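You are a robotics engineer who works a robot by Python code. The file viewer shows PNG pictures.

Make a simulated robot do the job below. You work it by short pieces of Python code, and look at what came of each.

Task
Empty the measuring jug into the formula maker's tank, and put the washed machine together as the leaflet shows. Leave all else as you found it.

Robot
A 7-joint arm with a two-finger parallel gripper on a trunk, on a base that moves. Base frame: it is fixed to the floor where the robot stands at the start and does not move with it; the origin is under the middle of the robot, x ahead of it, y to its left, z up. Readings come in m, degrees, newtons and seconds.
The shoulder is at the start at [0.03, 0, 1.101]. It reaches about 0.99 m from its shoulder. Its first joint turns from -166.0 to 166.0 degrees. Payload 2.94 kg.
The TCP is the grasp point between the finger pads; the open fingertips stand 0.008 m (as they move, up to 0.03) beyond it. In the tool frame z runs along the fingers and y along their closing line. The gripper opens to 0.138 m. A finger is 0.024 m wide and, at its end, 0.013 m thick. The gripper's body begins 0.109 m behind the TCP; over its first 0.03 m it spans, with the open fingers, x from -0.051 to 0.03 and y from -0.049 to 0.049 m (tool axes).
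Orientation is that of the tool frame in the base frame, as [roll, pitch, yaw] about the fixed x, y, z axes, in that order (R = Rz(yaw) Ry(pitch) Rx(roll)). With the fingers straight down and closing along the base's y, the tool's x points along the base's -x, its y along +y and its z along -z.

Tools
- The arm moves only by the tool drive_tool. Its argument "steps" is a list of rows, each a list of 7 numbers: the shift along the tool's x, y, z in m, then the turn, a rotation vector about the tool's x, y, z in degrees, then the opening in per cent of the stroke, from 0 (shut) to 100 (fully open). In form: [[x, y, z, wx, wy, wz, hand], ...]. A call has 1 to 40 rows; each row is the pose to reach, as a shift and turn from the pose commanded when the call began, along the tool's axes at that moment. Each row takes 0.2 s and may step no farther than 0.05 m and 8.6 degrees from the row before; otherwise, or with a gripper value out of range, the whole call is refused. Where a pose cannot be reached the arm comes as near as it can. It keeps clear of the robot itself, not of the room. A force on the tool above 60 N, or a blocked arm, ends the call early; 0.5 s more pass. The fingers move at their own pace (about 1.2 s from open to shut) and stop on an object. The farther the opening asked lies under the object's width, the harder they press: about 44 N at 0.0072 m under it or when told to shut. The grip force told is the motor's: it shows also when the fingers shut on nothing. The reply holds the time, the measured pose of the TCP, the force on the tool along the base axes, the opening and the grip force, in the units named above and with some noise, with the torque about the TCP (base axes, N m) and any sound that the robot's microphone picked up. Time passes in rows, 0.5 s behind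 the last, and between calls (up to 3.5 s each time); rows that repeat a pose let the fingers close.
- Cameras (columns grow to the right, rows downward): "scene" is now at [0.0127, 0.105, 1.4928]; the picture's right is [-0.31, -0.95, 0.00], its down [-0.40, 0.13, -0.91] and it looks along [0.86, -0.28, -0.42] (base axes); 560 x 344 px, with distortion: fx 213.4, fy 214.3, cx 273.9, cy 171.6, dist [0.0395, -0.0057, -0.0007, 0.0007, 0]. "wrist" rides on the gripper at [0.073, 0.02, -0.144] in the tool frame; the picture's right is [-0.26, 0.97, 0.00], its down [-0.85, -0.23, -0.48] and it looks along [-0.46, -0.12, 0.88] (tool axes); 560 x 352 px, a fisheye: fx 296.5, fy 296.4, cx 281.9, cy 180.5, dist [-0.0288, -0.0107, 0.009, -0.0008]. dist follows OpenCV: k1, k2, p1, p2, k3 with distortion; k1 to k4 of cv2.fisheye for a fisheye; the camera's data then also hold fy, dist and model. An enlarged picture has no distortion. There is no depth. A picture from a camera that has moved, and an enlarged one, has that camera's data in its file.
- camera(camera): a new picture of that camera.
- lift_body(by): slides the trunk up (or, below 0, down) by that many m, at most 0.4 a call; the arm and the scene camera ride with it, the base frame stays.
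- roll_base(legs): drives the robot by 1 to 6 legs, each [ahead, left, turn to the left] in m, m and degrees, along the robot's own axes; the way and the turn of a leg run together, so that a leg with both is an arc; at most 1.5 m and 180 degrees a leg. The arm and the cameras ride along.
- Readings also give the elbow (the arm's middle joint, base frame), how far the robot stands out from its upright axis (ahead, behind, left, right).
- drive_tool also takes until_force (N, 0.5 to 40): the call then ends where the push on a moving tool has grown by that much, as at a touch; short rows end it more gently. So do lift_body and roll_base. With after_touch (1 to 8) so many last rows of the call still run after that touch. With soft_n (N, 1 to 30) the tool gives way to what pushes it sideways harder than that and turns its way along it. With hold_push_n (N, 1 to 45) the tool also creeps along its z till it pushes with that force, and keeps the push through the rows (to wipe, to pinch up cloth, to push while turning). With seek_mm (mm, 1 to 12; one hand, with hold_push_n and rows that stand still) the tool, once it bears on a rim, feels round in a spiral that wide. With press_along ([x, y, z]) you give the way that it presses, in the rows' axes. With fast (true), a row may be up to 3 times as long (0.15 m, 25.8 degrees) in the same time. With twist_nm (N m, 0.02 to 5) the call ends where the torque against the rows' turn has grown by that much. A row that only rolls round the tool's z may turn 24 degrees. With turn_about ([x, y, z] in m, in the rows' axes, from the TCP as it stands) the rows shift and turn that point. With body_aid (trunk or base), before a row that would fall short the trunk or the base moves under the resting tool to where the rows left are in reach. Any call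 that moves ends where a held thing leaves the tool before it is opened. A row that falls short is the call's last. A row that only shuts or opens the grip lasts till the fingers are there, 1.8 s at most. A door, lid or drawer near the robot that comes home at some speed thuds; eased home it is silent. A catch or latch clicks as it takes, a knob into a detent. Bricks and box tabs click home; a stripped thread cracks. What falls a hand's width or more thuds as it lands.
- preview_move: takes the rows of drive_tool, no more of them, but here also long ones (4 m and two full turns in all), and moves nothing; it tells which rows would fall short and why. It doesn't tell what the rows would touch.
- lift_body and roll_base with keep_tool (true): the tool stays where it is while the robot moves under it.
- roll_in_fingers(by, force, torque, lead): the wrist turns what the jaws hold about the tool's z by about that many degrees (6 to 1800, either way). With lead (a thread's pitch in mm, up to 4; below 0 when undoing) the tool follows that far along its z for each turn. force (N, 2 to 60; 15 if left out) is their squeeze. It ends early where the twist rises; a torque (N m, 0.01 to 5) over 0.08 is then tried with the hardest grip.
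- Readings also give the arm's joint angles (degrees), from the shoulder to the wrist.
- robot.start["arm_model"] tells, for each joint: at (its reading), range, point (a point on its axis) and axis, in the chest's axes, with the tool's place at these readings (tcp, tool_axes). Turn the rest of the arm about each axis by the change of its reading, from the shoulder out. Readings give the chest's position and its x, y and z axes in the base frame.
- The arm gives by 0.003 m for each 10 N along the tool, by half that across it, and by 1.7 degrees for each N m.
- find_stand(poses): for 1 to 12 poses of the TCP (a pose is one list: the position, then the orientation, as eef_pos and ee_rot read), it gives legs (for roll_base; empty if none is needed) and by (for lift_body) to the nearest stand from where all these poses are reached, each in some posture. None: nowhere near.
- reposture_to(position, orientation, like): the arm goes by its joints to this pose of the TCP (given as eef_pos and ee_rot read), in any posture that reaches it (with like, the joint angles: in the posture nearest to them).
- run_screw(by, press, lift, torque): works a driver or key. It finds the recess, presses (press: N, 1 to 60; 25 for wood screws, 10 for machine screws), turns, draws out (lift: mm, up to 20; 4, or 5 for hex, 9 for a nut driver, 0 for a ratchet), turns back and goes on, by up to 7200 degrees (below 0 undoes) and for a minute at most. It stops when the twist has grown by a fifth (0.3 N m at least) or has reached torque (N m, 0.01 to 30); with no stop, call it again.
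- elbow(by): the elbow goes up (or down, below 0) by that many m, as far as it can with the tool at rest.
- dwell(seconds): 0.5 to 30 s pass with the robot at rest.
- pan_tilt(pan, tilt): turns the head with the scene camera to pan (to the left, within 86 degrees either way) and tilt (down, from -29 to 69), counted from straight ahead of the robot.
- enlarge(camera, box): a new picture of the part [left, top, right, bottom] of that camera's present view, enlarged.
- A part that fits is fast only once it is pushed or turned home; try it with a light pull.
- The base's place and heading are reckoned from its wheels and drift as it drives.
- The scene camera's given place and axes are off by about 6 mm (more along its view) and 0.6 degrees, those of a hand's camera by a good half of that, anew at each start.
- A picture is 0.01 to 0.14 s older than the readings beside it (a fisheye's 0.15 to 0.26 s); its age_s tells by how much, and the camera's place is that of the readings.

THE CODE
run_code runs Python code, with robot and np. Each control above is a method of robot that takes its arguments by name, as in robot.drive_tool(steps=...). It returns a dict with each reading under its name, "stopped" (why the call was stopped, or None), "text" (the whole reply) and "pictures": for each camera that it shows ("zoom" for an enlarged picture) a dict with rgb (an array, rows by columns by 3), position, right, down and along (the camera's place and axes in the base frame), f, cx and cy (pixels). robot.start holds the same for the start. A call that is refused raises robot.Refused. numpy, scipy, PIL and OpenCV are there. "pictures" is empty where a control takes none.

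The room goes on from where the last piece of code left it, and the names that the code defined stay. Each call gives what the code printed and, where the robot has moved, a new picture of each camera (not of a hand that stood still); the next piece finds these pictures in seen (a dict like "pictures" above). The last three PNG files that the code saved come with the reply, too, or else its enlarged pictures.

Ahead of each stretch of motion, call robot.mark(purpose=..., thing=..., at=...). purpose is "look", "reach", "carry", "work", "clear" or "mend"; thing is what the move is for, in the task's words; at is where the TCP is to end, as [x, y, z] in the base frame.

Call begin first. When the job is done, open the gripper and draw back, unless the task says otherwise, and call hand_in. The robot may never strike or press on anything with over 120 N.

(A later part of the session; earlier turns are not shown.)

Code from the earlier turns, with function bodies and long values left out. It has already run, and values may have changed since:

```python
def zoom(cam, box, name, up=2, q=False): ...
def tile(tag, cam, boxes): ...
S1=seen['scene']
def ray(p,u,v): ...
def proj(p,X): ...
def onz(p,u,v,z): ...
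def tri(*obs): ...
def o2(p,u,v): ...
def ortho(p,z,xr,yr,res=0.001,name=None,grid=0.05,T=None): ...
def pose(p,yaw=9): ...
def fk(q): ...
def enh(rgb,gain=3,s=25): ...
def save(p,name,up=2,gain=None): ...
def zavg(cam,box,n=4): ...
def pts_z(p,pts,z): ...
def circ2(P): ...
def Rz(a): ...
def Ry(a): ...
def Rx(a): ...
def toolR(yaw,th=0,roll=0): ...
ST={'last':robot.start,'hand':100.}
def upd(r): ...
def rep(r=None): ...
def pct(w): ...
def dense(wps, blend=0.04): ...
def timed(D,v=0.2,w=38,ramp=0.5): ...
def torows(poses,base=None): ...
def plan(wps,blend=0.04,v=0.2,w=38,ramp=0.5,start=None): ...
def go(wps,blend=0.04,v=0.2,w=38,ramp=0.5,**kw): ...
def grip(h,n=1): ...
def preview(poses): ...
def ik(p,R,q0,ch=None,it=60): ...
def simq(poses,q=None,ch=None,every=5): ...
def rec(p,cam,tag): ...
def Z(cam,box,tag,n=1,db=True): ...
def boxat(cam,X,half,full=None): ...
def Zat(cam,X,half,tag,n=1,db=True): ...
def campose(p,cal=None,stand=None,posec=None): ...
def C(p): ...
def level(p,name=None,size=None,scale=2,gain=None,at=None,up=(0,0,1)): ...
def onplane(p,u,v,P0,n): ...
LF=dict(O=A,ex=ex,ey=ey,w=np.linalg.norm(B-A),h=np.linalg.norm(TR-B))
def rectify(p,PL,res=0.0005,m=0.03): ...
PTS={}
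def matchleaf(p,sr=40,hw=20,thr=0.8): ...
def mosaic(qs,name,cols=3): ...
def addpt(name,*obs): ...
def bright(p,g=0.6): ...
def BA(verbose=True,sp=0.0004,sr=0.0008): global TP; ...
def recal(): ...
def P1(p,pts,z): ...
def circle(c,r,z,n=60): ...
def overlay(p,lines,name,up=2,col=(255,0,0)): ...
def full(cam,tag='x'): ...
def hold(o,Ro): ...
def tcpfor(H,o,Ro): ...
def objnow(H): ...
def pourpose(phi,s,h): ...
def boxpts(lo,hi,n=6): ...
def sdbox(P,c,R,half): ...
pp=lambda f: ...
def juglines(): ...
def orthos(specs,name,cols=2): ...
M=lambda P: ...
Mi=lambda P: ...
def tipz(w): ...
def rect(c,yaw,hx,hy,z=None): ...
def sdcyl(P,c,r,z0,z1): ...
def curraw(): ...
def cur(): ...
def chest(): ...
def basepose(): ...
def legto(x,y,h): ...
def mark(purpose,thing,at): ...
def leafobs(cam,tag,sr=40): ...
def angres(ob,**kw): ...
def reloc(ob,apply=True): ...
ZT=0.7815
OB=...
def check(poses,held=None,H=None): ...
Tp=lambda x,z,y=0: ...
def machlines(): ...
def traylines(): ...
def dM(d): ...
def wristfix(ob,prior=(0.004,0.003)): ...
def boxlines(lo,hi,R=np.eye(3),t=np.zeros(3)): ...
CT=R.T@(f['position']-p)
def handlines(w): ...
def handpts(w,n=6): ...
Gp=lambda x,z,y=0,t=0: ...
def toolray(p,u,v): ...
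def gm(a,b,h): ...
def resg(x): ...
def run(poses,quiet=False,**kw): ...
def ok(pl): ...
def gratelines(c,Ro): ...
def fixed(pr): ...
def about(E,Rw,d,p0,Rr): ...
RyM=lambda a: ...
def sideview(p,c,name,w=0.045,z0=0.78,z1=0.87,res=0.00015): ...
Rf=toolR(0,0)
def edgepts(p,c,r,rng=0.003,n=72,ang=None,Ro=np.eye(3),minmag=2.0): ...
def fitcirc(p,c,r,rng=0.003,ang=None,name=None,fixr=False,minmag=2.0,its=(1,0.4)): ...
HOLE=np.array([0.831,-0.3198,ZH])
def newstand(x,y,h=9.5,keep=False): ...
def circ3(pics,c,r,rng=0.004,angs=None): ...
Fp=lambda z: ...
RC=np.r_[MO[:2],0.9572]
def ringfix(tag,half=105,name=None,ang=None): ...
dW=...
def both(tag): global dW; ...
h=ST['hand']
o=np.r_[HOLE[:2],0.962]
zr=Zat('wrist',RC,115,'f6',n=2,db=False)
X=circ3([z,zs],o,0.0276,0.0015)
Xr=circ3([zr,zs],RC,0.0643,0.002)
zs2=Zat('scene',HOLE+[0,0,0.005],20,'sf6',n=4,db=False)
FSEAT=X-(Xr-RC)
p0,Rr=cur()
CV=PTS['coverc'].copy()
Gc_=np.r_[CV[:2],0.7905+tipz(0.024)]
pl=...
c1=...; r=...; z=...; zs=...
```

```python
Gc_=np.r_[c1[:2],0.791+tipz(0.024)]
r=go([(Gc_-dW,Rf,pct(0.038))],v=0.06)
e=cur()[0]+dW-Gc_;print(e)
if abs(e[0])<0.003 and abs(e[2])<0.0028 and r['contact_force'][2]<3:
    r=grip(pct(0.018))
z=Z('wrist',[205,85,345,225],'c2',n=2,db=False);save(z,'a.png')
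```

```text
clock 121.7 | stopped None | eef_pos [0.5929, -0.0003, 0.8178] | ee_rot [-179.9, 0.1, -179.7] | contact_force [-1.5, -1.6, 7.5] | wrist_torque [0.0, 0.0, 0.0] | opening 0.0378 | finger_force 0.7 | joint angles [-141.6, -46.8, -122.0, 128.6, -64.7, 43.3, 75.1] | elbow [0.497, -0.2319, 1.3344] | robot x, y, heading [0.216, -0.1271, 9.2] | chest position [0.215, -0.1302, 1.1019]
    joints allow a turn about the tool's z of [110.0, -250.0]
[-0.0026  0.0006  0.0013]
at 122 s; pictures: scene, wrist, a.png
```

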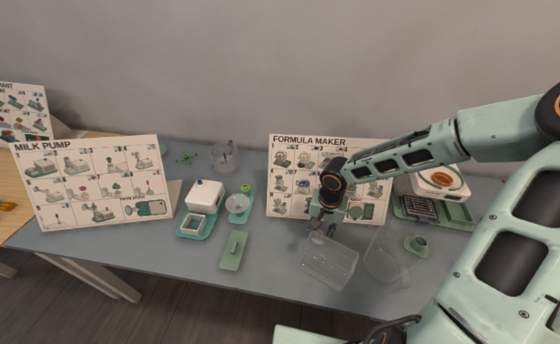

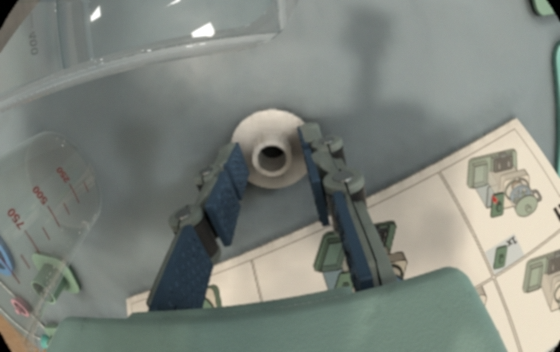

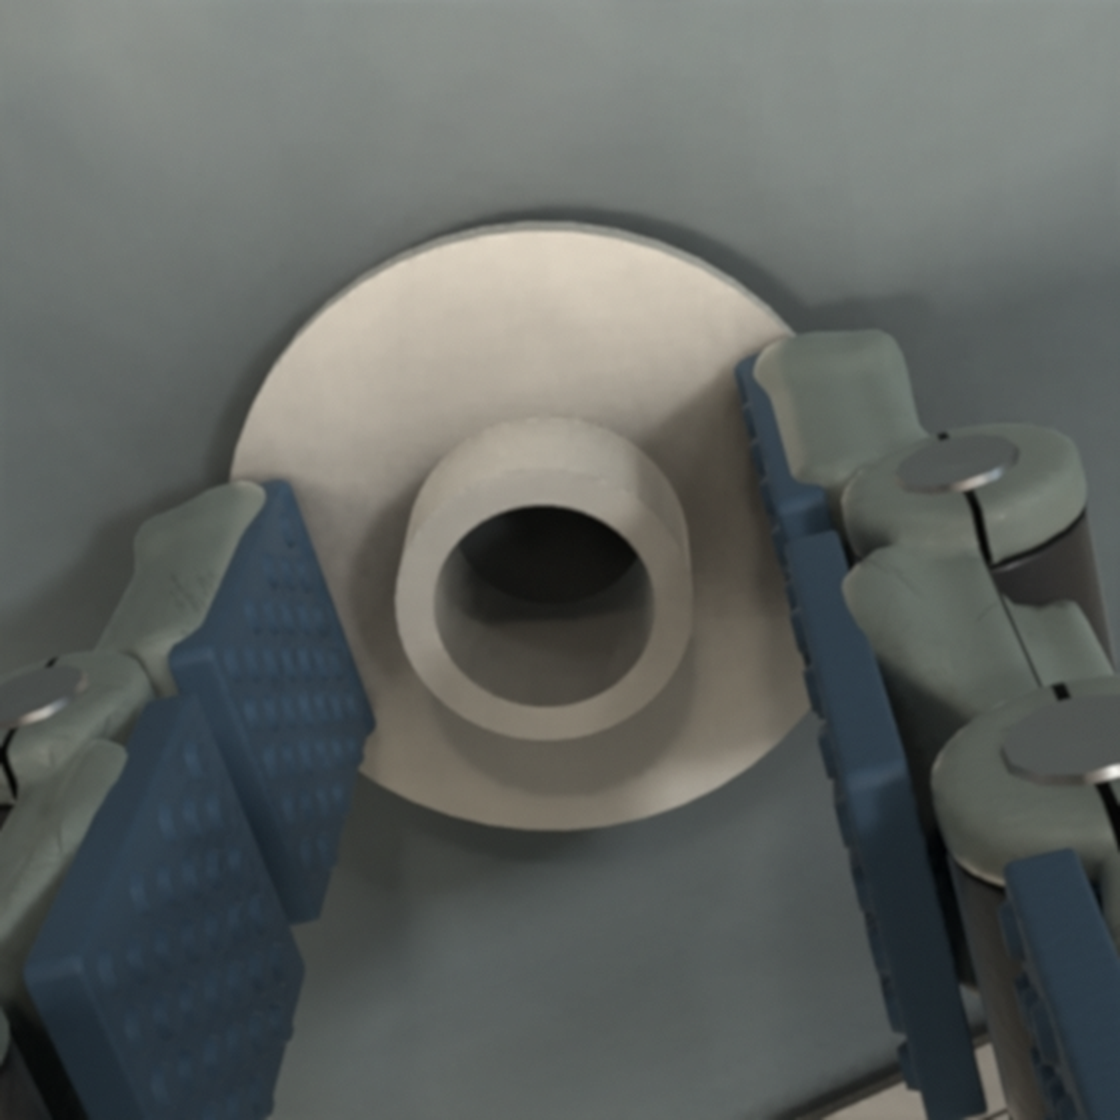

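```python
both('c2')
z=Zat('wrist',CV-[0,0,0.008],58,'c2',n=2,db=False)
c1,_=fitcirc(z,CV,0.009,0.002);c2,_=fitcirc(z,CV-[0,0,0.0125],0.0277,0.003)
print('tcp true',cur()[0]+dW)
zf=Z('wrist',[205,85,345,225],'c2',n=1,db=False)
for uv,sy in (((287,480),-1),((376,727),-1),((735,366),1)):
    d=toolray(*o2(zf,*uv));t=(sy*0.0189-CT[1])/d[1];print(CT+t*d, CT+d*((0.029-CT[2])/d[2]))
p0,Rr=cur()
r=run([(p0+[0.0012,0,0.003],Rr,pct(0.034)),(p0+[0.002,0,0.0045],Rr,pct(0.03))],quiet=True)
r=grip(pct(0.018))
z=Z('wrist',[205,85,345,225],'c3',n=2,db=False);save(z,'a.png')
```

```text
n 9 cam [-0.1  0.6  1.1] [ 0.02 -0.   -0.01] true-minus-read at tcp mm [-0.1  0.6  1.1] rms 0.12
n 44 cam [-1.3 -2.4 -0.5] [ 0.13 -0.09  0.11] true-minus-read at tcp mm [-0.3 -0.2  0.1] rms 0.31
circle [ 0.5983 -0.002   0.8004] r 0.0089 inl 72 / 72
circle [ 0.5983 -0.0018  0.7879] r 0.0277 inl 40 / 52
tcp true [ 0.5964 -0.0018  0.8189]
[ 0.0138 -0.0189  0.0232] [ 0.0119 -0.0204  0.029 ]
[-0.0094 -0.0189  0.0233] [-0.012  -0.0203  0.029 ]
[0.0207 0.0189 0.0013] [0.0117 0.018  0.029 ]
clock 123.4 | stopped None | eef_pos [0.5947, 0.0001, 0.8203] | ee_rot [-179.8, -0.1, -179.7] | contact_force [0.2, 0.9, 0.0] | wrist_torque [-0.02, -0.04, 0.04] | opening 0.0241 | finger_force 26.0 | joint angles [-141.2, -46.9, -121.5, 128.1, -63.8, 44.0, 74.1] | elbow [0.4979, -0.2354, 1.3365] | robot x, y, heading [0.216, -0.127, 9.2] | chest position [0.2155, -0.1298, 1.1018]
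    mean force [0.27, 0.13, 0.35]
    joints allow a turn about the tool's z of [110.0, -250.0]
at 123 s; pictures: scene, wrist, a.png
```

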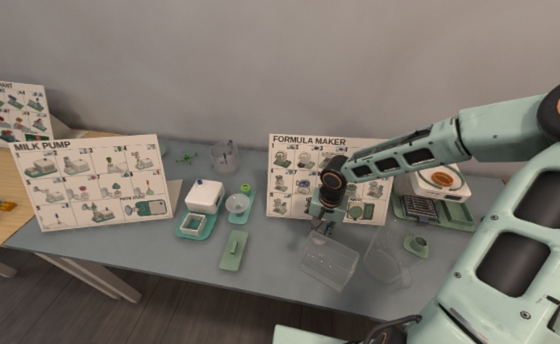

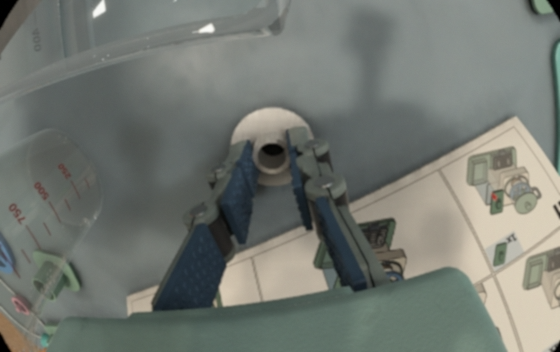

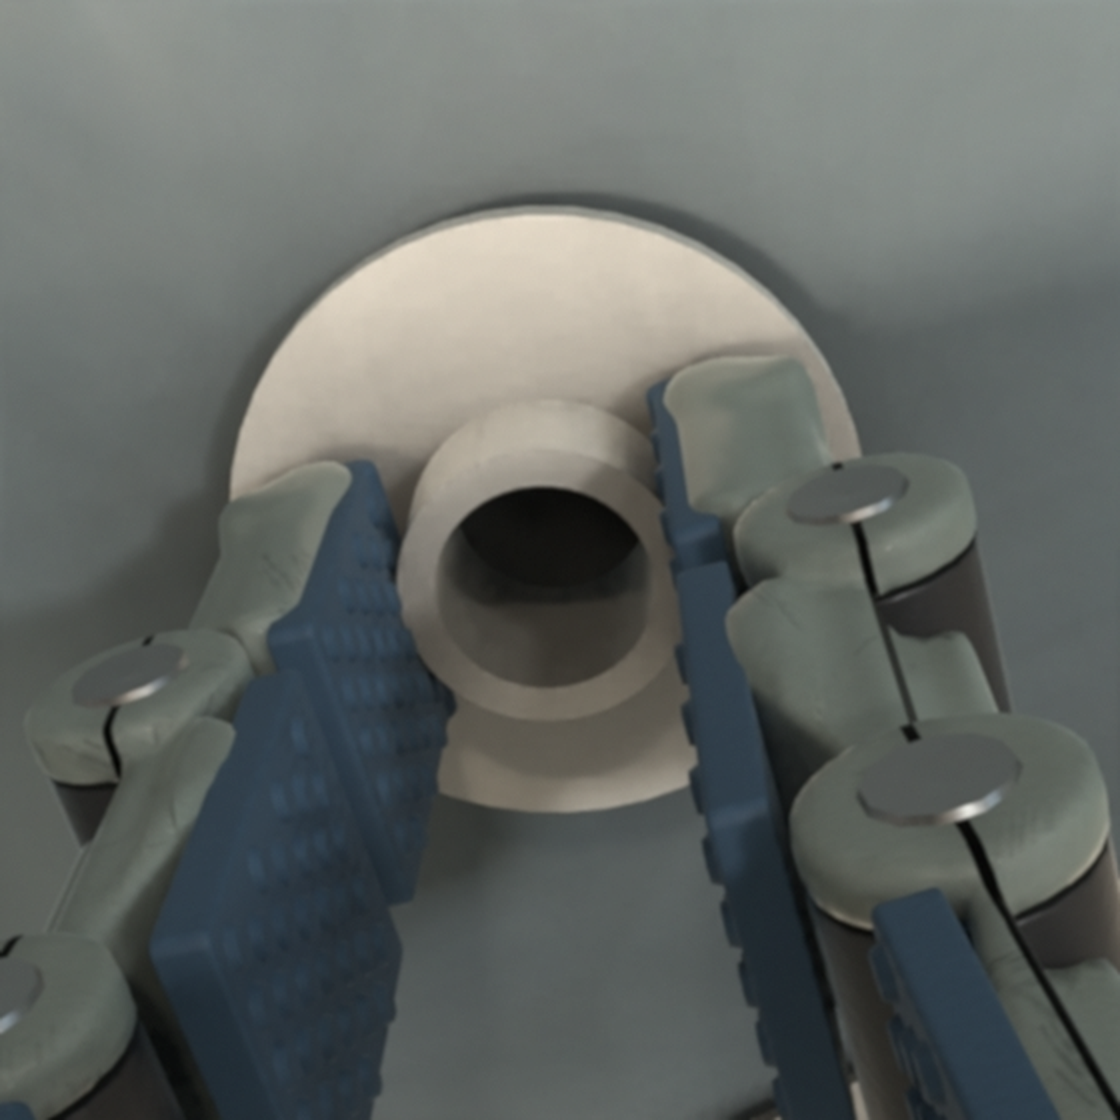

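```python
def tipz(w): return 0.0085+np.sqrt(0.11**2-max(w/2+0.013-0.016,0)**2)-0.088
ob=leafobs('wrist','c3');dW=wristfix(ob)
z=Zat('wrist',CV-[0,0,0.008],58,'c3',n=2,db=False);c1,_=fitcirc(z,CV,0.009,0.002)
HC=hold(c1-dW,np.eye(3));print(HC[0])
dW=np.array([0.0005,-0.0002,0]);FSEAT=np.array([0.831,-0.3198,0.9625])
Cp=lambda z:fixed(tcpfor(HC,np.r_[FSEAT[:2],z],np.eye(3)))
p0,Rr=cur()
pl=plan([(p0+[0.003,0,0.19],None,pct(0.016)),([0.67,-0.23,1.04],),Cp(1.02),Cp(0.988)],blend=[0.06,0.08,0.025],v=0.2)
check(pl,circle((0,0),0.028,-0.019),HC)
mark('carry','funnel cover',Cp(0.978)[0])
if ok(pl):
    r=run(pl)
    both('c4');o=objnow(HC)[0]+dW
    z=Zat('wrist',o,60,'c4',n=2,db=False);zs=Zat('scene',HOLE+[0.01,0,0.01],34,'sc4',n=2,db=False);zr=Zat('wrist',RC,105,'c4',n=2,db=False)
    X=circ3([z,zs],o-[0,0,0.0125],0.0276,0.002);Xr=circ3([zr,zs],RC,0.0643,0.002)
    print('cover-hole',(X-FSEAT)*1000,'ring',(Xr-RC)*1000,'kin',(o-[0,0,0.0125]-FSEAT)*1000)
    _=overlay(z,[circle(X,0.0276,X[2]),circle(FSEAT,0.0276,FSEAT[2])],'a.png');_=overlay(zs,[circle(X,0.0276,X[2]),circle(FSEAT,0.0276,FSEAT[2])],'b.png')
```

```text
n 9 cam [1.  0.7 0.5] [-0.03 -0.01  0.03] true-minus-read at tcp mm [1.1 0.7 0.6] rms 0.14
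circle [ 0.5986 -0.0022  0.8004] r 0.0089 inl 72 / 72
[ 0.0009 -0.0008  0.0205]
18 rows {('hand', 'tank'): (0.0349, 0), ('hand', 'leaf'): (0.0489, 0), ('part', 'tank'): (0.0437, 0), ('part', 'leaf'): (0.0383, 0), ('part', 'head'): (0.0115, 17), ('hand', 'head'): (0.0205, 17)}
wrist dist 0.372..0.641 every row is in reach
clock 127.5 | stopped None | eef_pos [0.8262, -0.3173, 1.009] | ee_rot [-179.8, 0.0, -179.7] | contact_force [0.4, -0.4, 0.5] | wrist_torque [-0.01, -0.01, 0.0] | opening 0.0241 | finger_force 33.9 | joint angles [-121.4, -60.1, -108.4, 63.9, -55.6, 88.7, 8.8] | elbow [0.4779, -0.3458, 1.2729] | robot x, y, heading [0.216, -0.127, 9.2] | chest position [0.2146, -0.129, 1.1006]
    joints allow a turn about the tool's z of [170.0, -180.0]
n 82 cam [ 1.2  1.1 -0.2] [-0.12  0.08  0.06] true-minus-read at tcp mm [ 1.1  0.9 -0.2] rms 0.24
n 67 cam [-0.4 -1.8 -0. ] [ 0.1  -0.02  0.09] true-minus-read at tcp mm [ 0.3 -0.1 -0.4] rms 0.35
circle [ 0.8309 -0.3191  0.9758] r 0.0278 inl 38 / 47
circle [ 0.8315 -0.3201  0.9758] r 0.0275 inl 45 / 48
3d [ 0.8304 -0.3192  0.9768] [0.0003, 0.0003]
circle [ 0.8525 -0.318   0.9572] r 0.0641 inl 56 / 59
circle [ 0.8531 -0.3187  0.9572] r 0.0641 inl 45 / 45
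3d [ 0.852  -0.318   0.9581] [0.0001, 0.0001]
cover-hole [-0.6221  0.6352 14.2668] ring [-1.0676  0.6777  0.8618] kin [-0.473   0.7336 13.2925]
at 127 s; pictures: scene, wrist, a.png, b.png
```

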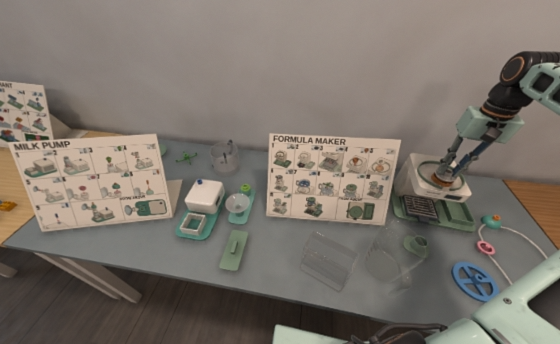

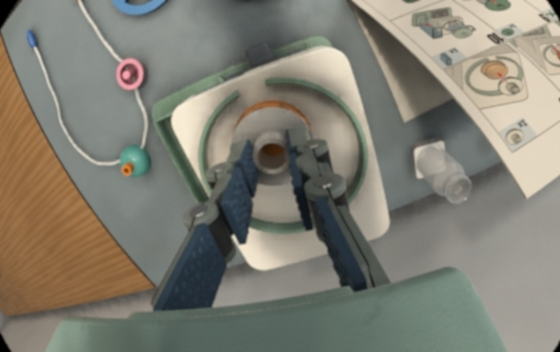

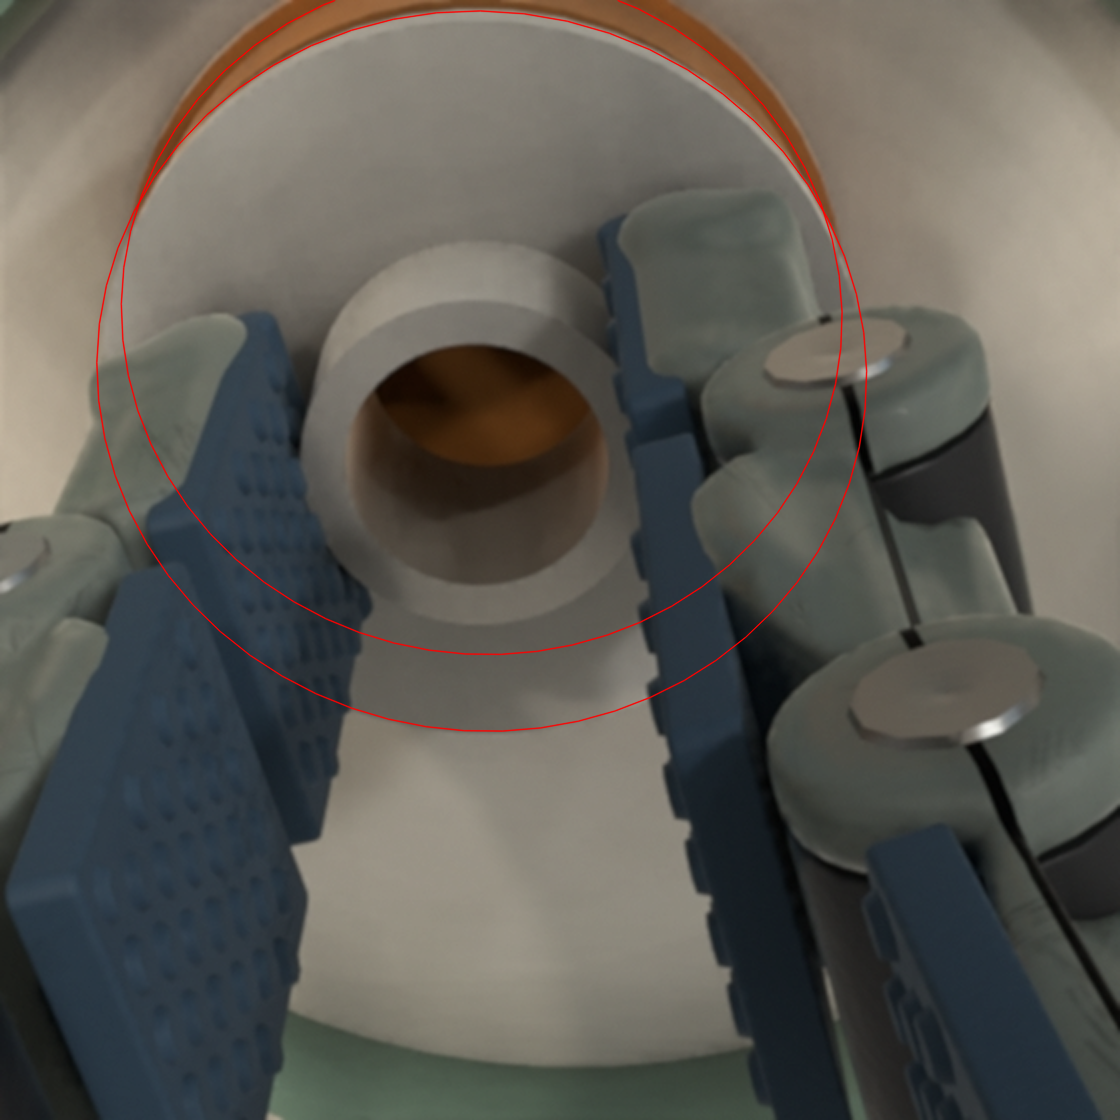

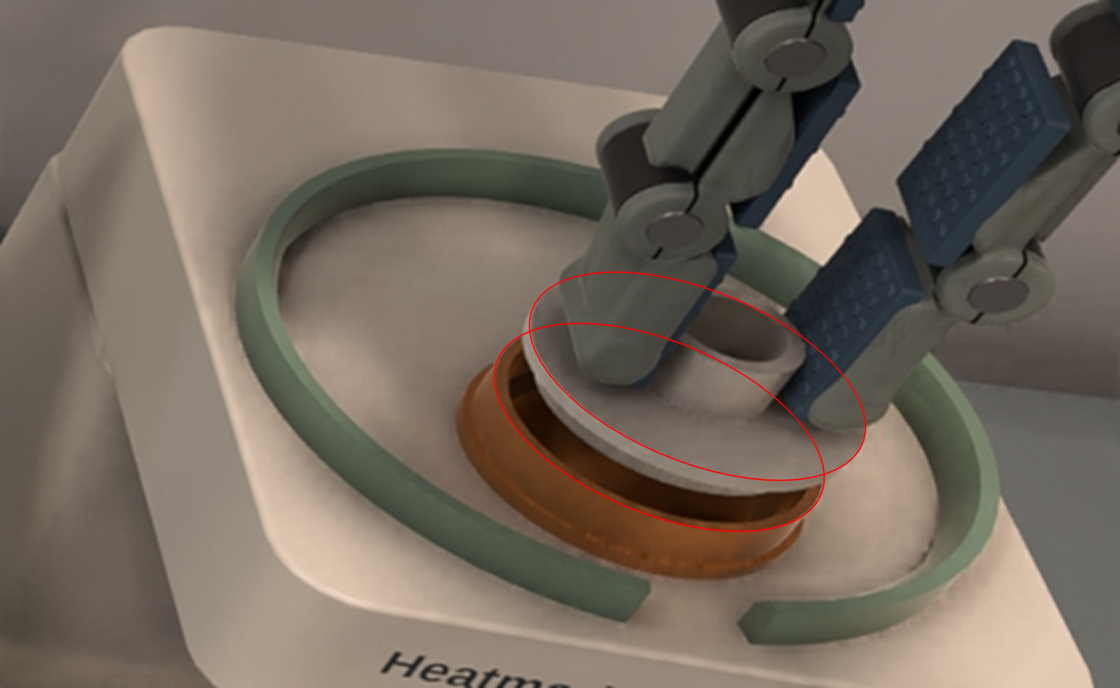

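```python
p0,Rr=cur()
mark('work','funnel cover',p0+[0,0,-0.0105])
r=go([(p0+[-0.0005,0,-0.018],)],v=0.014,ramp=0.3,until_force=10)
print((cur()[0]-p0)*1000)
both('c5');o=np.r_[FSEAT[:2],0.966]
z=Zat('wrist',o,66,'c5',n=2,db=False);zs=Zat('scene',HOLE+[0.01,0,0.01],34,'sc5',n=2,db=False)
X=circ3([z,zs],o,0.0276,0.002);print((X-FSEAT)*1000)
zs2=Zat('scene',HOLE+[0,0,0.012],20,'sc5',n=4,db=False)
_=sideview(zs2,HOLE,'a.png',0.04,0.92,1.0,0.0001)
```

```text
clock 129.7 | stopped stopped in row 8: the force on the tool changed by as much as was asked; the commanded pose now lies on the row's line, as far along as the tool got | eef_pos [0.8259, -0.3178, 0.9981] | ee_rot [-179.5, 0.5, -179.9] | contact_force [1.3, -2.5, 0.4] | wrist_torque [-0.06, -0.04, 0.01] | opening 0.0241 | finger_force 43.0 | joint angles [-120.6, -60.4, -108.6, 66.2, -56.3, 86.5, 9.9] | elbow [0.4722, -0.3498, 1.2705] | robot x, y, heading [0.216, -0.127, 9.2] | chest position [0.2147, -0.1292, 1.1005]
    joints allow a turn about the tool's z of [170.0, -180.0]
    heard snap
    stopped in row 8 the force on the tool changed by as much as was asked; the commanded pose now lies on the row's line, as far along as the tool got
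[ -0.2993  -0.5004 -10.9   ]
n 48 cam [-0.1  0.9  1.4] [-0.07 -0.07  0.01] true-minus-read at tcp mm [0.1 0.8 1.5] rms 0.16
n 67 cam [-0.4 -2.  -0.1] [ 0.1  -0.02  0.1 ] true-minus-read at tcp mm [ 0.3 -0.1 -0.5] rms 0.35
circle [ 0.8305 -0.3192  0.966 ] r 0.0277 inl 36 / 46
circle [ 0.8286 -0.3187  0.966 ] r 0.0274 inl 35 / 42
3d [ 0.831  -0.3197  0.9642] [0.0003, 0.0003]
[0.0227 0.1292 1.7282]
at 130 s; pictures: scene, wrist, a.png
```

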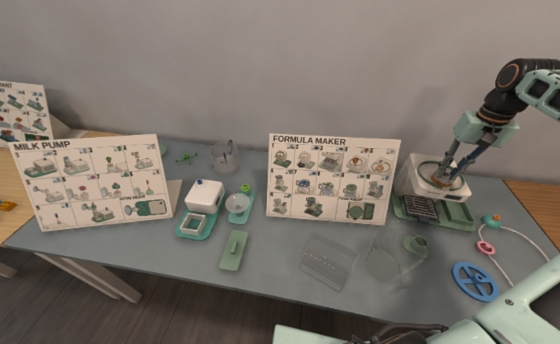

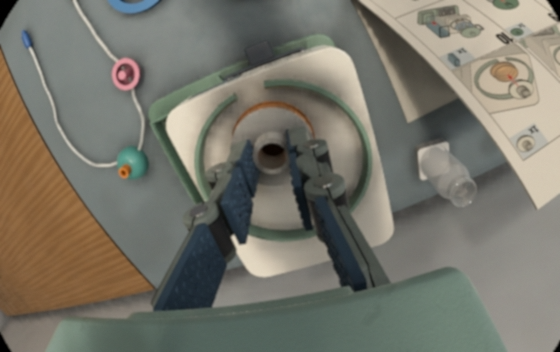

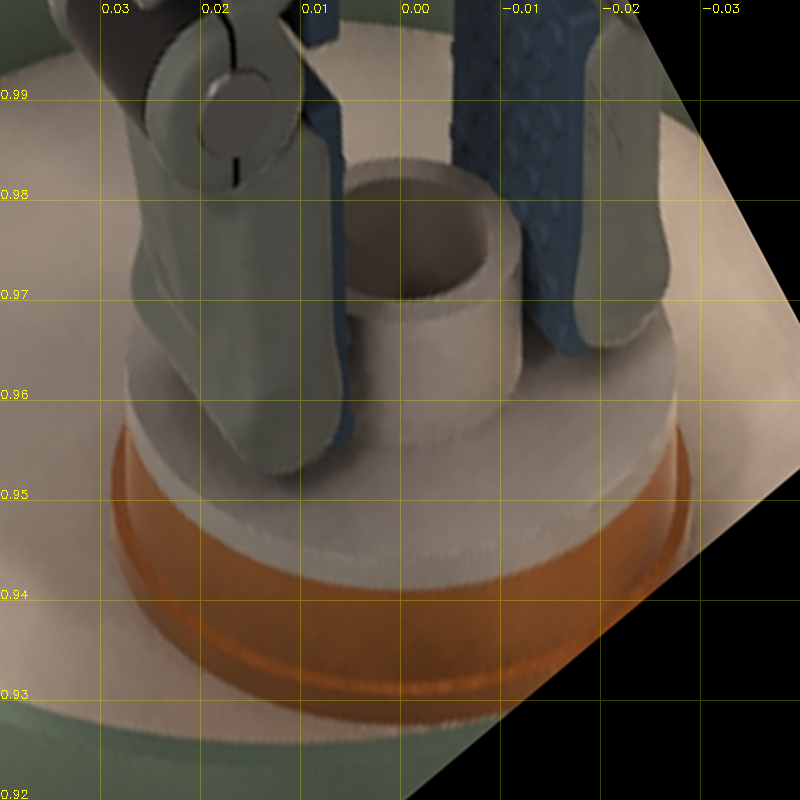

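```python
print([l for l in r['text'].split('\n') if 'heard' in l])
h=ST['hand'];z0=cur()[0][2]
def dz_rows(ds,lat=(0,0)): return [[lat[0],lat[1],d,0,0,0,h] for d in ds]
r=upd(robot.drive_tool(steps=dz_rows([0.003,0.006,0.009,0.012],(0,-0.0004)),until_force=20));rep(r);print((cur()[0][2]-z0)*1000)
zsA=Zat('scene',HOLE+[0,0,0.012],20,'sc5',n=4,db=False)
r=upd(robot.drive_tool(steps=dz_rows([-0.0015,-0.003,-0.0045,-0.006]),until_force=3));rep(r);print((cur()[0][2]-z0)*1000)
zsB=Zat('scene',HOLE+[0,0,0.012],20,'sc5',n=4,db=False)
_=mosaic([dict(rgb=sideview(q,HOLE,None,0.04,0.92,1.0,0.00012),cx=0,cy=0) for q in (zsA,zsB)],'a.png')
```

```text
['heard: snap']
clock 131.2 | stopped stopped in row 4: the force on the tool changed by as much as was asked; the commanded pose now lies on the row's line, as far along as the tool got | eef_pos [0.8264, -0.3177, 0.9977] | ee_rot [-179.7, 0.4, -179.8] | contact_force [0.5, 0.1, 2.3] | wrist_torque [0.0, 0.02, 0.0] | opening 0.0241 | finger_force 43.2 | joint angles [-120.8, -60.7, -108.6, 65.7, -56.2, 86.7, 9.7] | elbow [0.4757, -0.348, 1.269] | robot x, y, heading [0.2159, -0.127, 9.2] | chest position [0.2144, -0.1289, 1.1004]
    joints allow a turn about the tool's z of [170.0, -180.0]
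    stopped in row 4 the force on the tool changed by as much as was asked; the commanded pose now lies on the row's line, as far along as the tool got
-0.39999999999995595
clock 132.4 | stopped None | eef_pos [0.8262, -0.319, 1.0022] | ee_rot [-179.6, 0.1, -179.8] | contact_force [1.6, 0.7, -1.2] | wrist_torque [0.0, -0.17, -0.04] | opening 0.0241 | finger_force 43.1 | joint angles [-120.9, -60.4, -108.6, 65.2, -56.0, 87.4, 9.4] | elbow [0.4738, -0.3494, 1.2677] | robot x, y, heading [0.216, -0.127, 9.2] | chest position [0.2148, -0.129, 1.1006]
    joints allow a turn about the tool's z of [170.0, -180.0]
4.0999999999999925
at 132 s; pictures: scene, wrist, a.png
```

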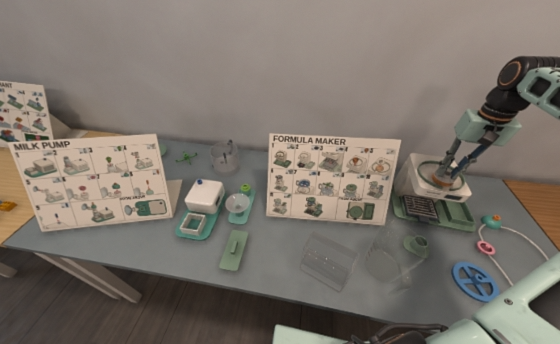

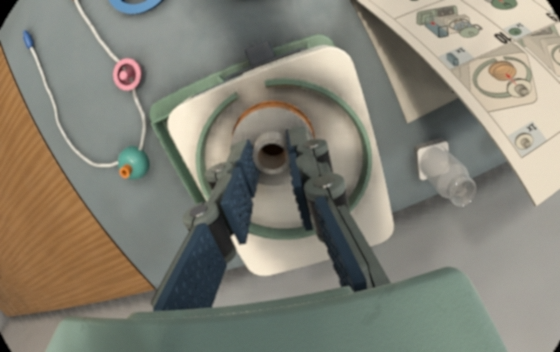

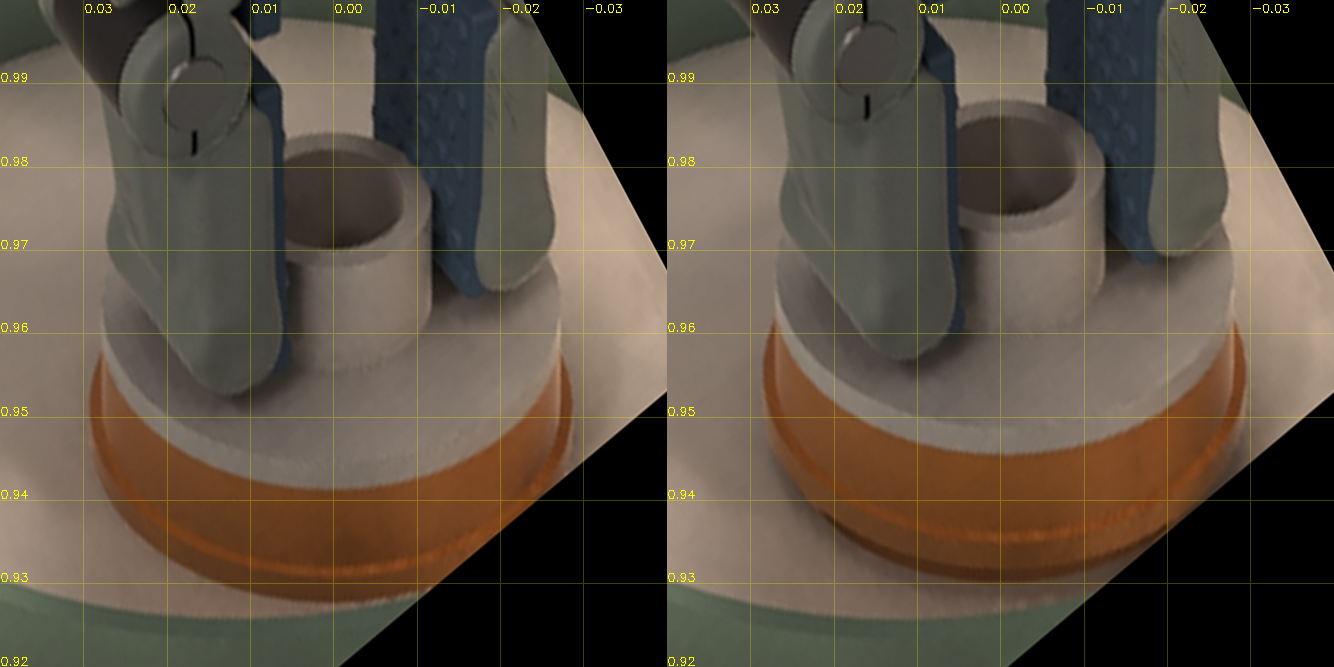

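```python
r=upd(robot.drive_tool(steps=dz_rows([0.003,0.006,0.009,0.012,0.015,0.018],(0,0.0006)),until_force=20));rep(r);print((cur()[0][2]-z0)*1000)
zsC=Zat('scene',HOLE+[0,0,0.012],20,'sc5',n=4,db=False)
_=mosaic([dict(rgb=sideview(q,HOLE,None,0.04,0.92,1.0,0.00012),cx=0,cy=0) for q in (zsA,zsC)],'a.png')
zh=Zat('scene',[0.795,0.459,0.84],30,'sc5',n=3,db=False);Lh6=level(zh,'b.png',gain=2)
print(proj(Lh6,[PTS[n] for n in ('shaft','hophole','hopH1','hopH2')]))
```

```text
clock 134.3 | stopped stopped in row 6: the force on the tool changed by as much as was asked; the commanded pose now lies on the row's line, as far along as the tool got | eef_pos [0.8255, -0.3176, 0.9977] | ee_rot [-179.5, 0.4, -179.8] | contact_force [1.8, -0.8, 3.3] | wrist_torque [0.01, -0.01, -0.05] | opening 0.0241 | finger_force 43.3 | joint angles [-120.9, -60.6, -108.7, 65.8, -56.3, 86.8, 9.8] | elbow [0.4777, -0.3468, 1.2678] | robot x, y, heading [0.2159, -0.127, 9.2] | chest position [0.2144, -0.1291, 1.1004]
    joints allow a turn about the tool's z of [170.0, -180.0]
    stopped in row 6 the force on the tool changed by as much as was asked; the commanded pose now lies on the row's line, as far along as the tool got
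-0.39999999999995595
[[578.1177 250.3846]
 [501.5254 429.0196]
 [688.4706 113.4071]
 [683.8919 286.4573]]
at 134 s; pictures: scene, wrist, a.png, b.png
```

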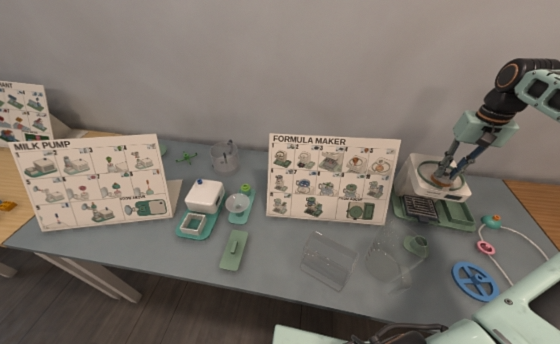

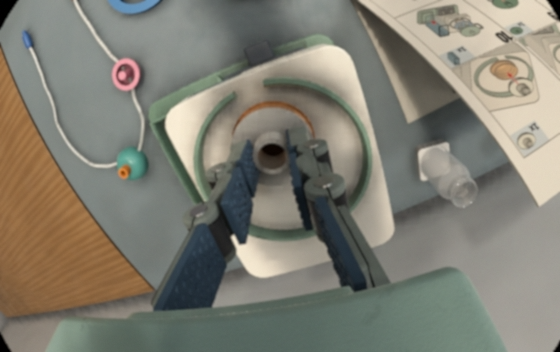

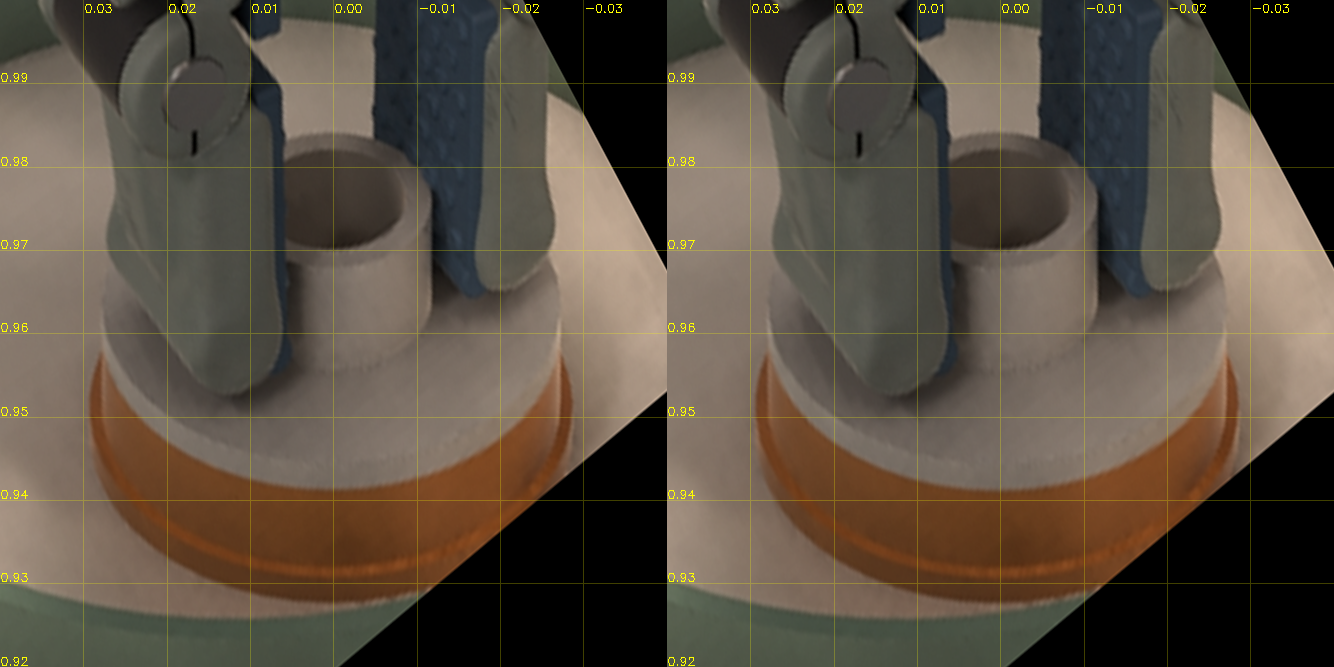

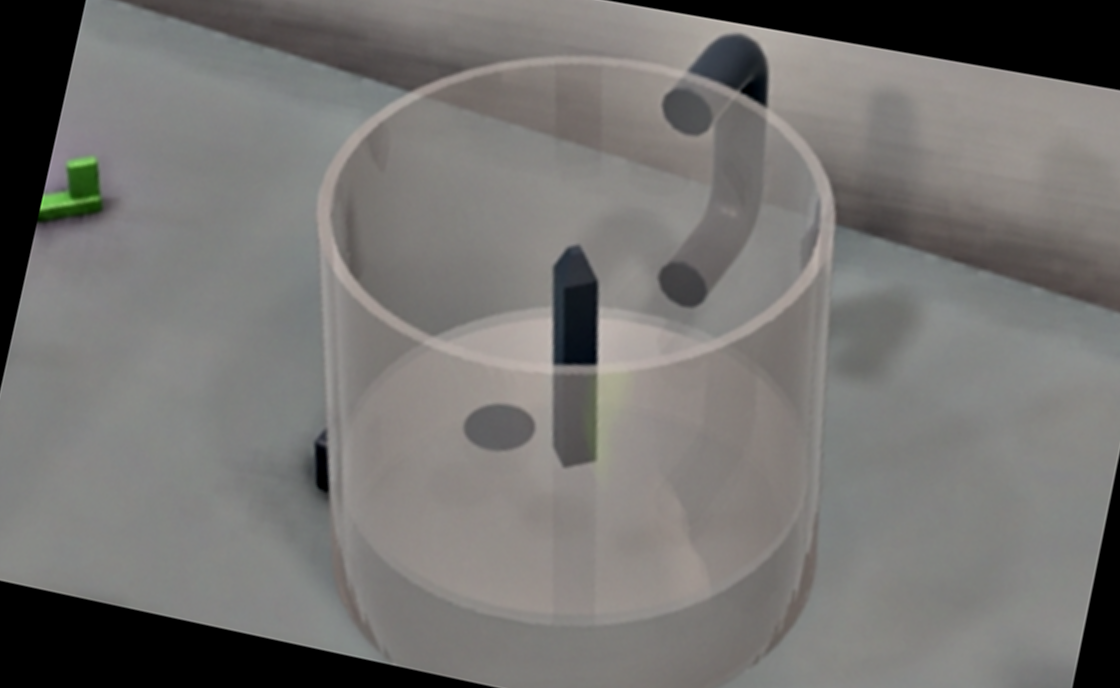

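```python
r=upd(robot.drive_tool(steps=dz_rows([-0.002,-0.004,-0.006,-0.009,-0.013,-0.017,-0.021,-0.025,-0.027]),until_force=6));rep(r);print((cur()[0][2]-z0)*1000)
zsD=Zat('scene',HOLE+[0,0,0.022],24,'sc5',n=2,db=False);save(zsD,'a.png')
```

```text
clock 136.4 | stopped None | eef_pos [0.8253, -0.3167, 1.0228] | ee_rot [-180.0, 0.0, -179.8] | contact_force [0.3, -0.2, 0.1] | wrist_torque [0.0, 0.0, -0.02] | opening 0.0241 | finger_force 43.1 | joint angles [-121.5, -59.3, -107.8, 63.2, -55.1, 89.8, 8.6] | elbow [0.4753, -0.3423, 1.2748] | robot x, y, heading [0.216, -0.127, 9.2] | chest position [0.2145, -0.129, 1.1006]
    joints allow a turn about the tool's z of [170.0, -180.0]
24.699999999999946
at 136 s; pictures: scene, wrist, a.png
```

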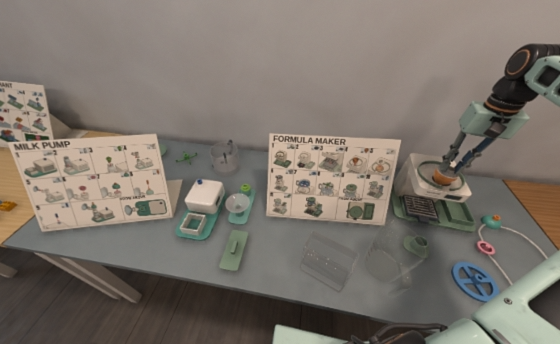

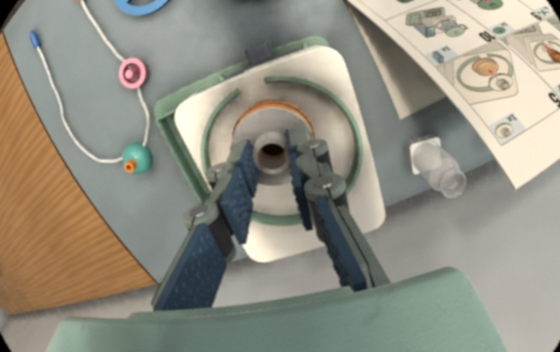

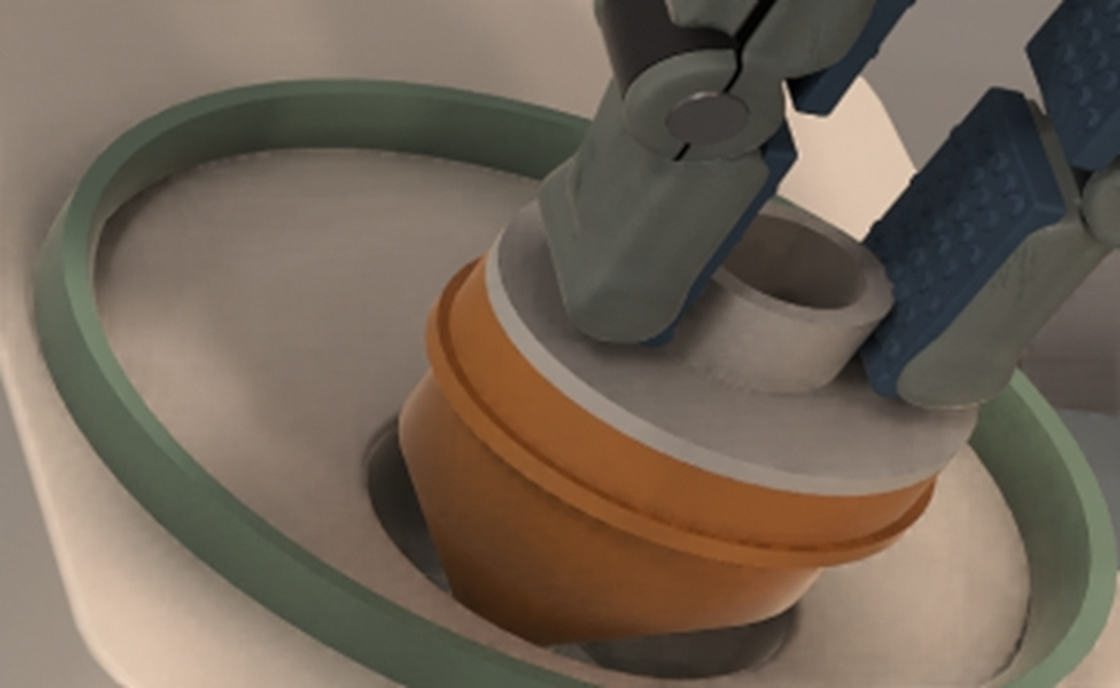

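```python
p0,Rr=cur()
r=go([(p0+[0.0002,-0.0003,-0.040],)],v=0.018,ramp=0.3,until_force=22);print((cur()[0][2]-z0)*1000)
zsE=Zat('scene',HOLE+[0,0,0.012],20,'sc5',n=4,db=False)
_=mosaic([dict(rgb=sideview(q,HOLE,None,0.04,0.92,1.0,0.00012),cx=0,cy=0) for q in (zsA,zsE)],'a.png')
```

```text
clock 139.6 | stopped stopped in row 13: the force on the tool changed by as much as was asked; the commanded pose now lies on the row's line, as far along as the tool got | eef_pos [0.8275, -0.3183, 0.9965] | ee_rot [-179.7, 0.1, -179.8] | contact_force [0.7, 0.0, 1.7] | wrist_torque [-0.08, -0.01, 0.03] | opening 0.0241 | finger_force 44.0 | joint angles [-121.1, -60.8, -108.7, 65.2, -56.2, 87.1, 9.6] | elbow [0.475, -0.3474, 1.2648] | robot x, y, heading [0.216, -0.127, 9.2] | chest position [0.2144, -0.129, 1.1004]
    joints allow a turn about the tool's z of [170.0, -180.0]
    stopped in row 13 the force on the tool changed by as much as was asked; the commanded pose now lies on the row's line, as far along as the tool got
-1.5999999999999348
at 140 s; pictures: scene, wrist, a.png
```

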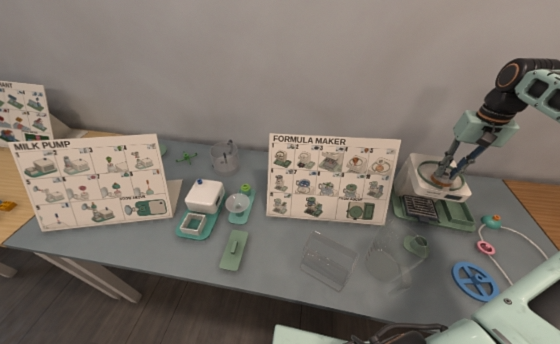

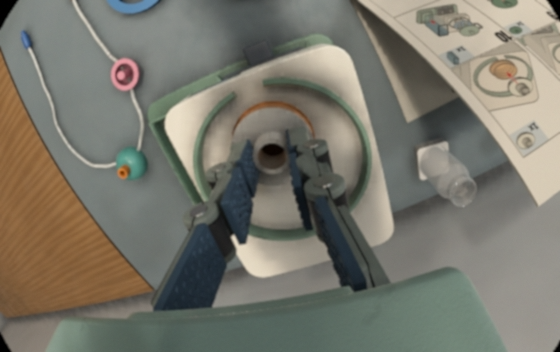

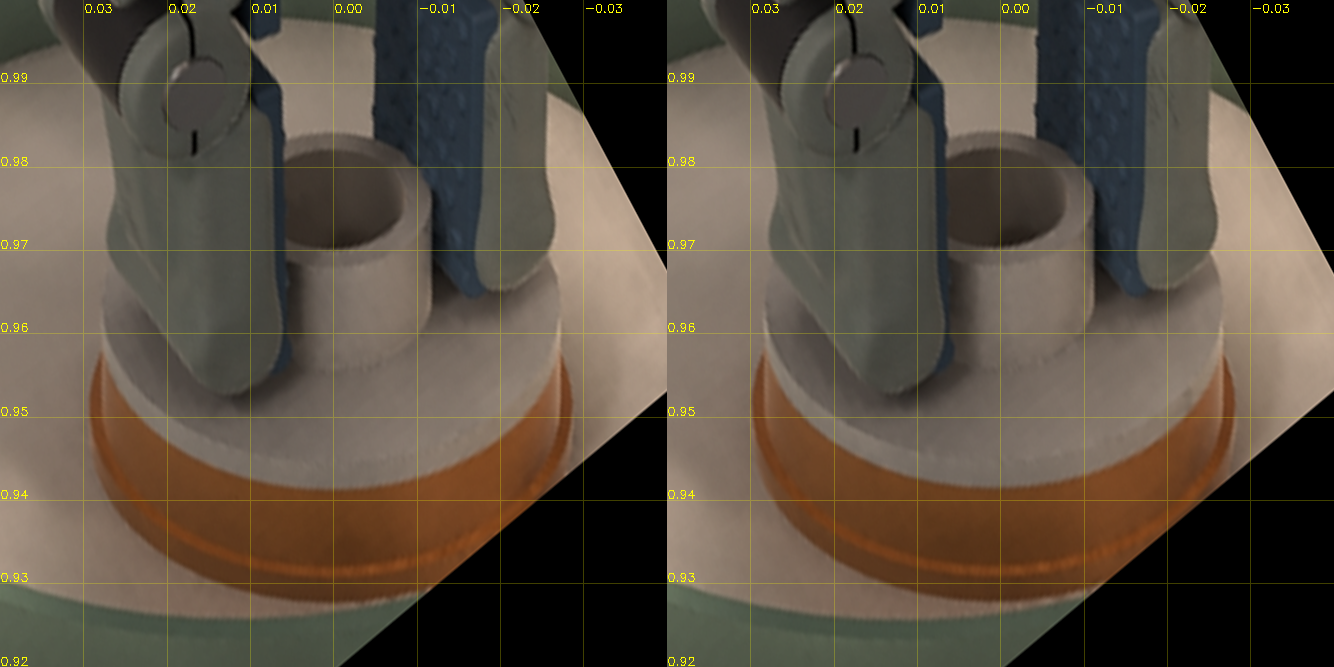

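```python
def tipz(w): return 0.0085+(np.sqrt(0.11**2-max(w/2+0.013-0.016,0)**2)-0.088)*1.05
print('leaf top',LF['O']+LF['h']*LF['ey'],LF['O']+LF['h']*LF['ey']+LF['w']*LF['ex'])
f=full('scene')
PLt=tri((f,157.5,134),(C(S1),186.5,118.5));print('pump leaf TR',PLt,'BR',onz(f,171,216.5,ZT),onz(S1,206.5,195.5,ZT),'BL',onz(S1,83,222.5,ZT),'TL',tri((f,7,142),(S1,47.5,135.5)))
print('wall',onz(S1,250,133,ZT),onz(S1,470,136,ZT))
mark('clear','funnel cover',cur()[0]+[0,0,0.11])
r=grip(pct(0.042))
r=upd(robot.lift_body(by=0.11));rep(r)
zs=Zat('scene',HOLE+[0,0,0.012],24,'x',n=2,db=False);save(zs,'a.png')
```

```text
leaf top [0.7608 0.2362 1.0468] [ 0.867  -0.1703  1.0432]
pump leaf TR (array([0.6455, 0.6017, 1.0295]), [0.0017, 0.0017]) BR [0.4955 0.526  0.7815] [0.4948 0.5173 0.7815] BL [0.3014 0.8929 0.7815] TL (array([0.4319, 0.9421, 1.0532]), [0.0006, 0.0006])
wall [0.9499 0.4608 0.7815] [ 1.1292 -0.6806  0.7815]
clock 140.1 | stopped None | eef_pos [0.8266, -0.3177, 0.9958] | ee_rot [-179.7, 0.1, -179.8] | contact_force [-0.5, 0.5, 1.0] | wrist_torque [0.02, 0.02, 0.0] | opening 0.0416 | finger_force 0.0 | joint angles [-121.0, -60.9, -108.7, 65.5, -56.3, 86.9, 9.7] | elbow [0.4762, -0.348, 1.2662] | robot x, y, heading [0.216, -0.127, 9.2] | chest position [0.2145, -0.129, 1.1006]
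    mean force [0.14, -0.06, 0.92]
    joints allow a turn about the tool's z of [170.0, -180.0]
clock 142.1 | stopped None | eef_pos [0.8267, -0.3172, 1.105] | ee_rot [-179.7, 0.0, -179.8] | contact_force [0.8, 0.0, 0.4] | wrist_torque [0.02, 0.0, -0.02] | opening 0.0416 | finger_force 0.1 | joint angles [-120.9, -60.9, -108.7, 65.6, -56.3, 86.9, 9.7] | elbow [0.4762, -0.3497, 1.3777] | robot x, y, heading [0.216, -0.127, 9.2] | chest position [0.2161, -0.1298, 1.2115]
at 142 s; pictures: scene, wrist, a.png
```

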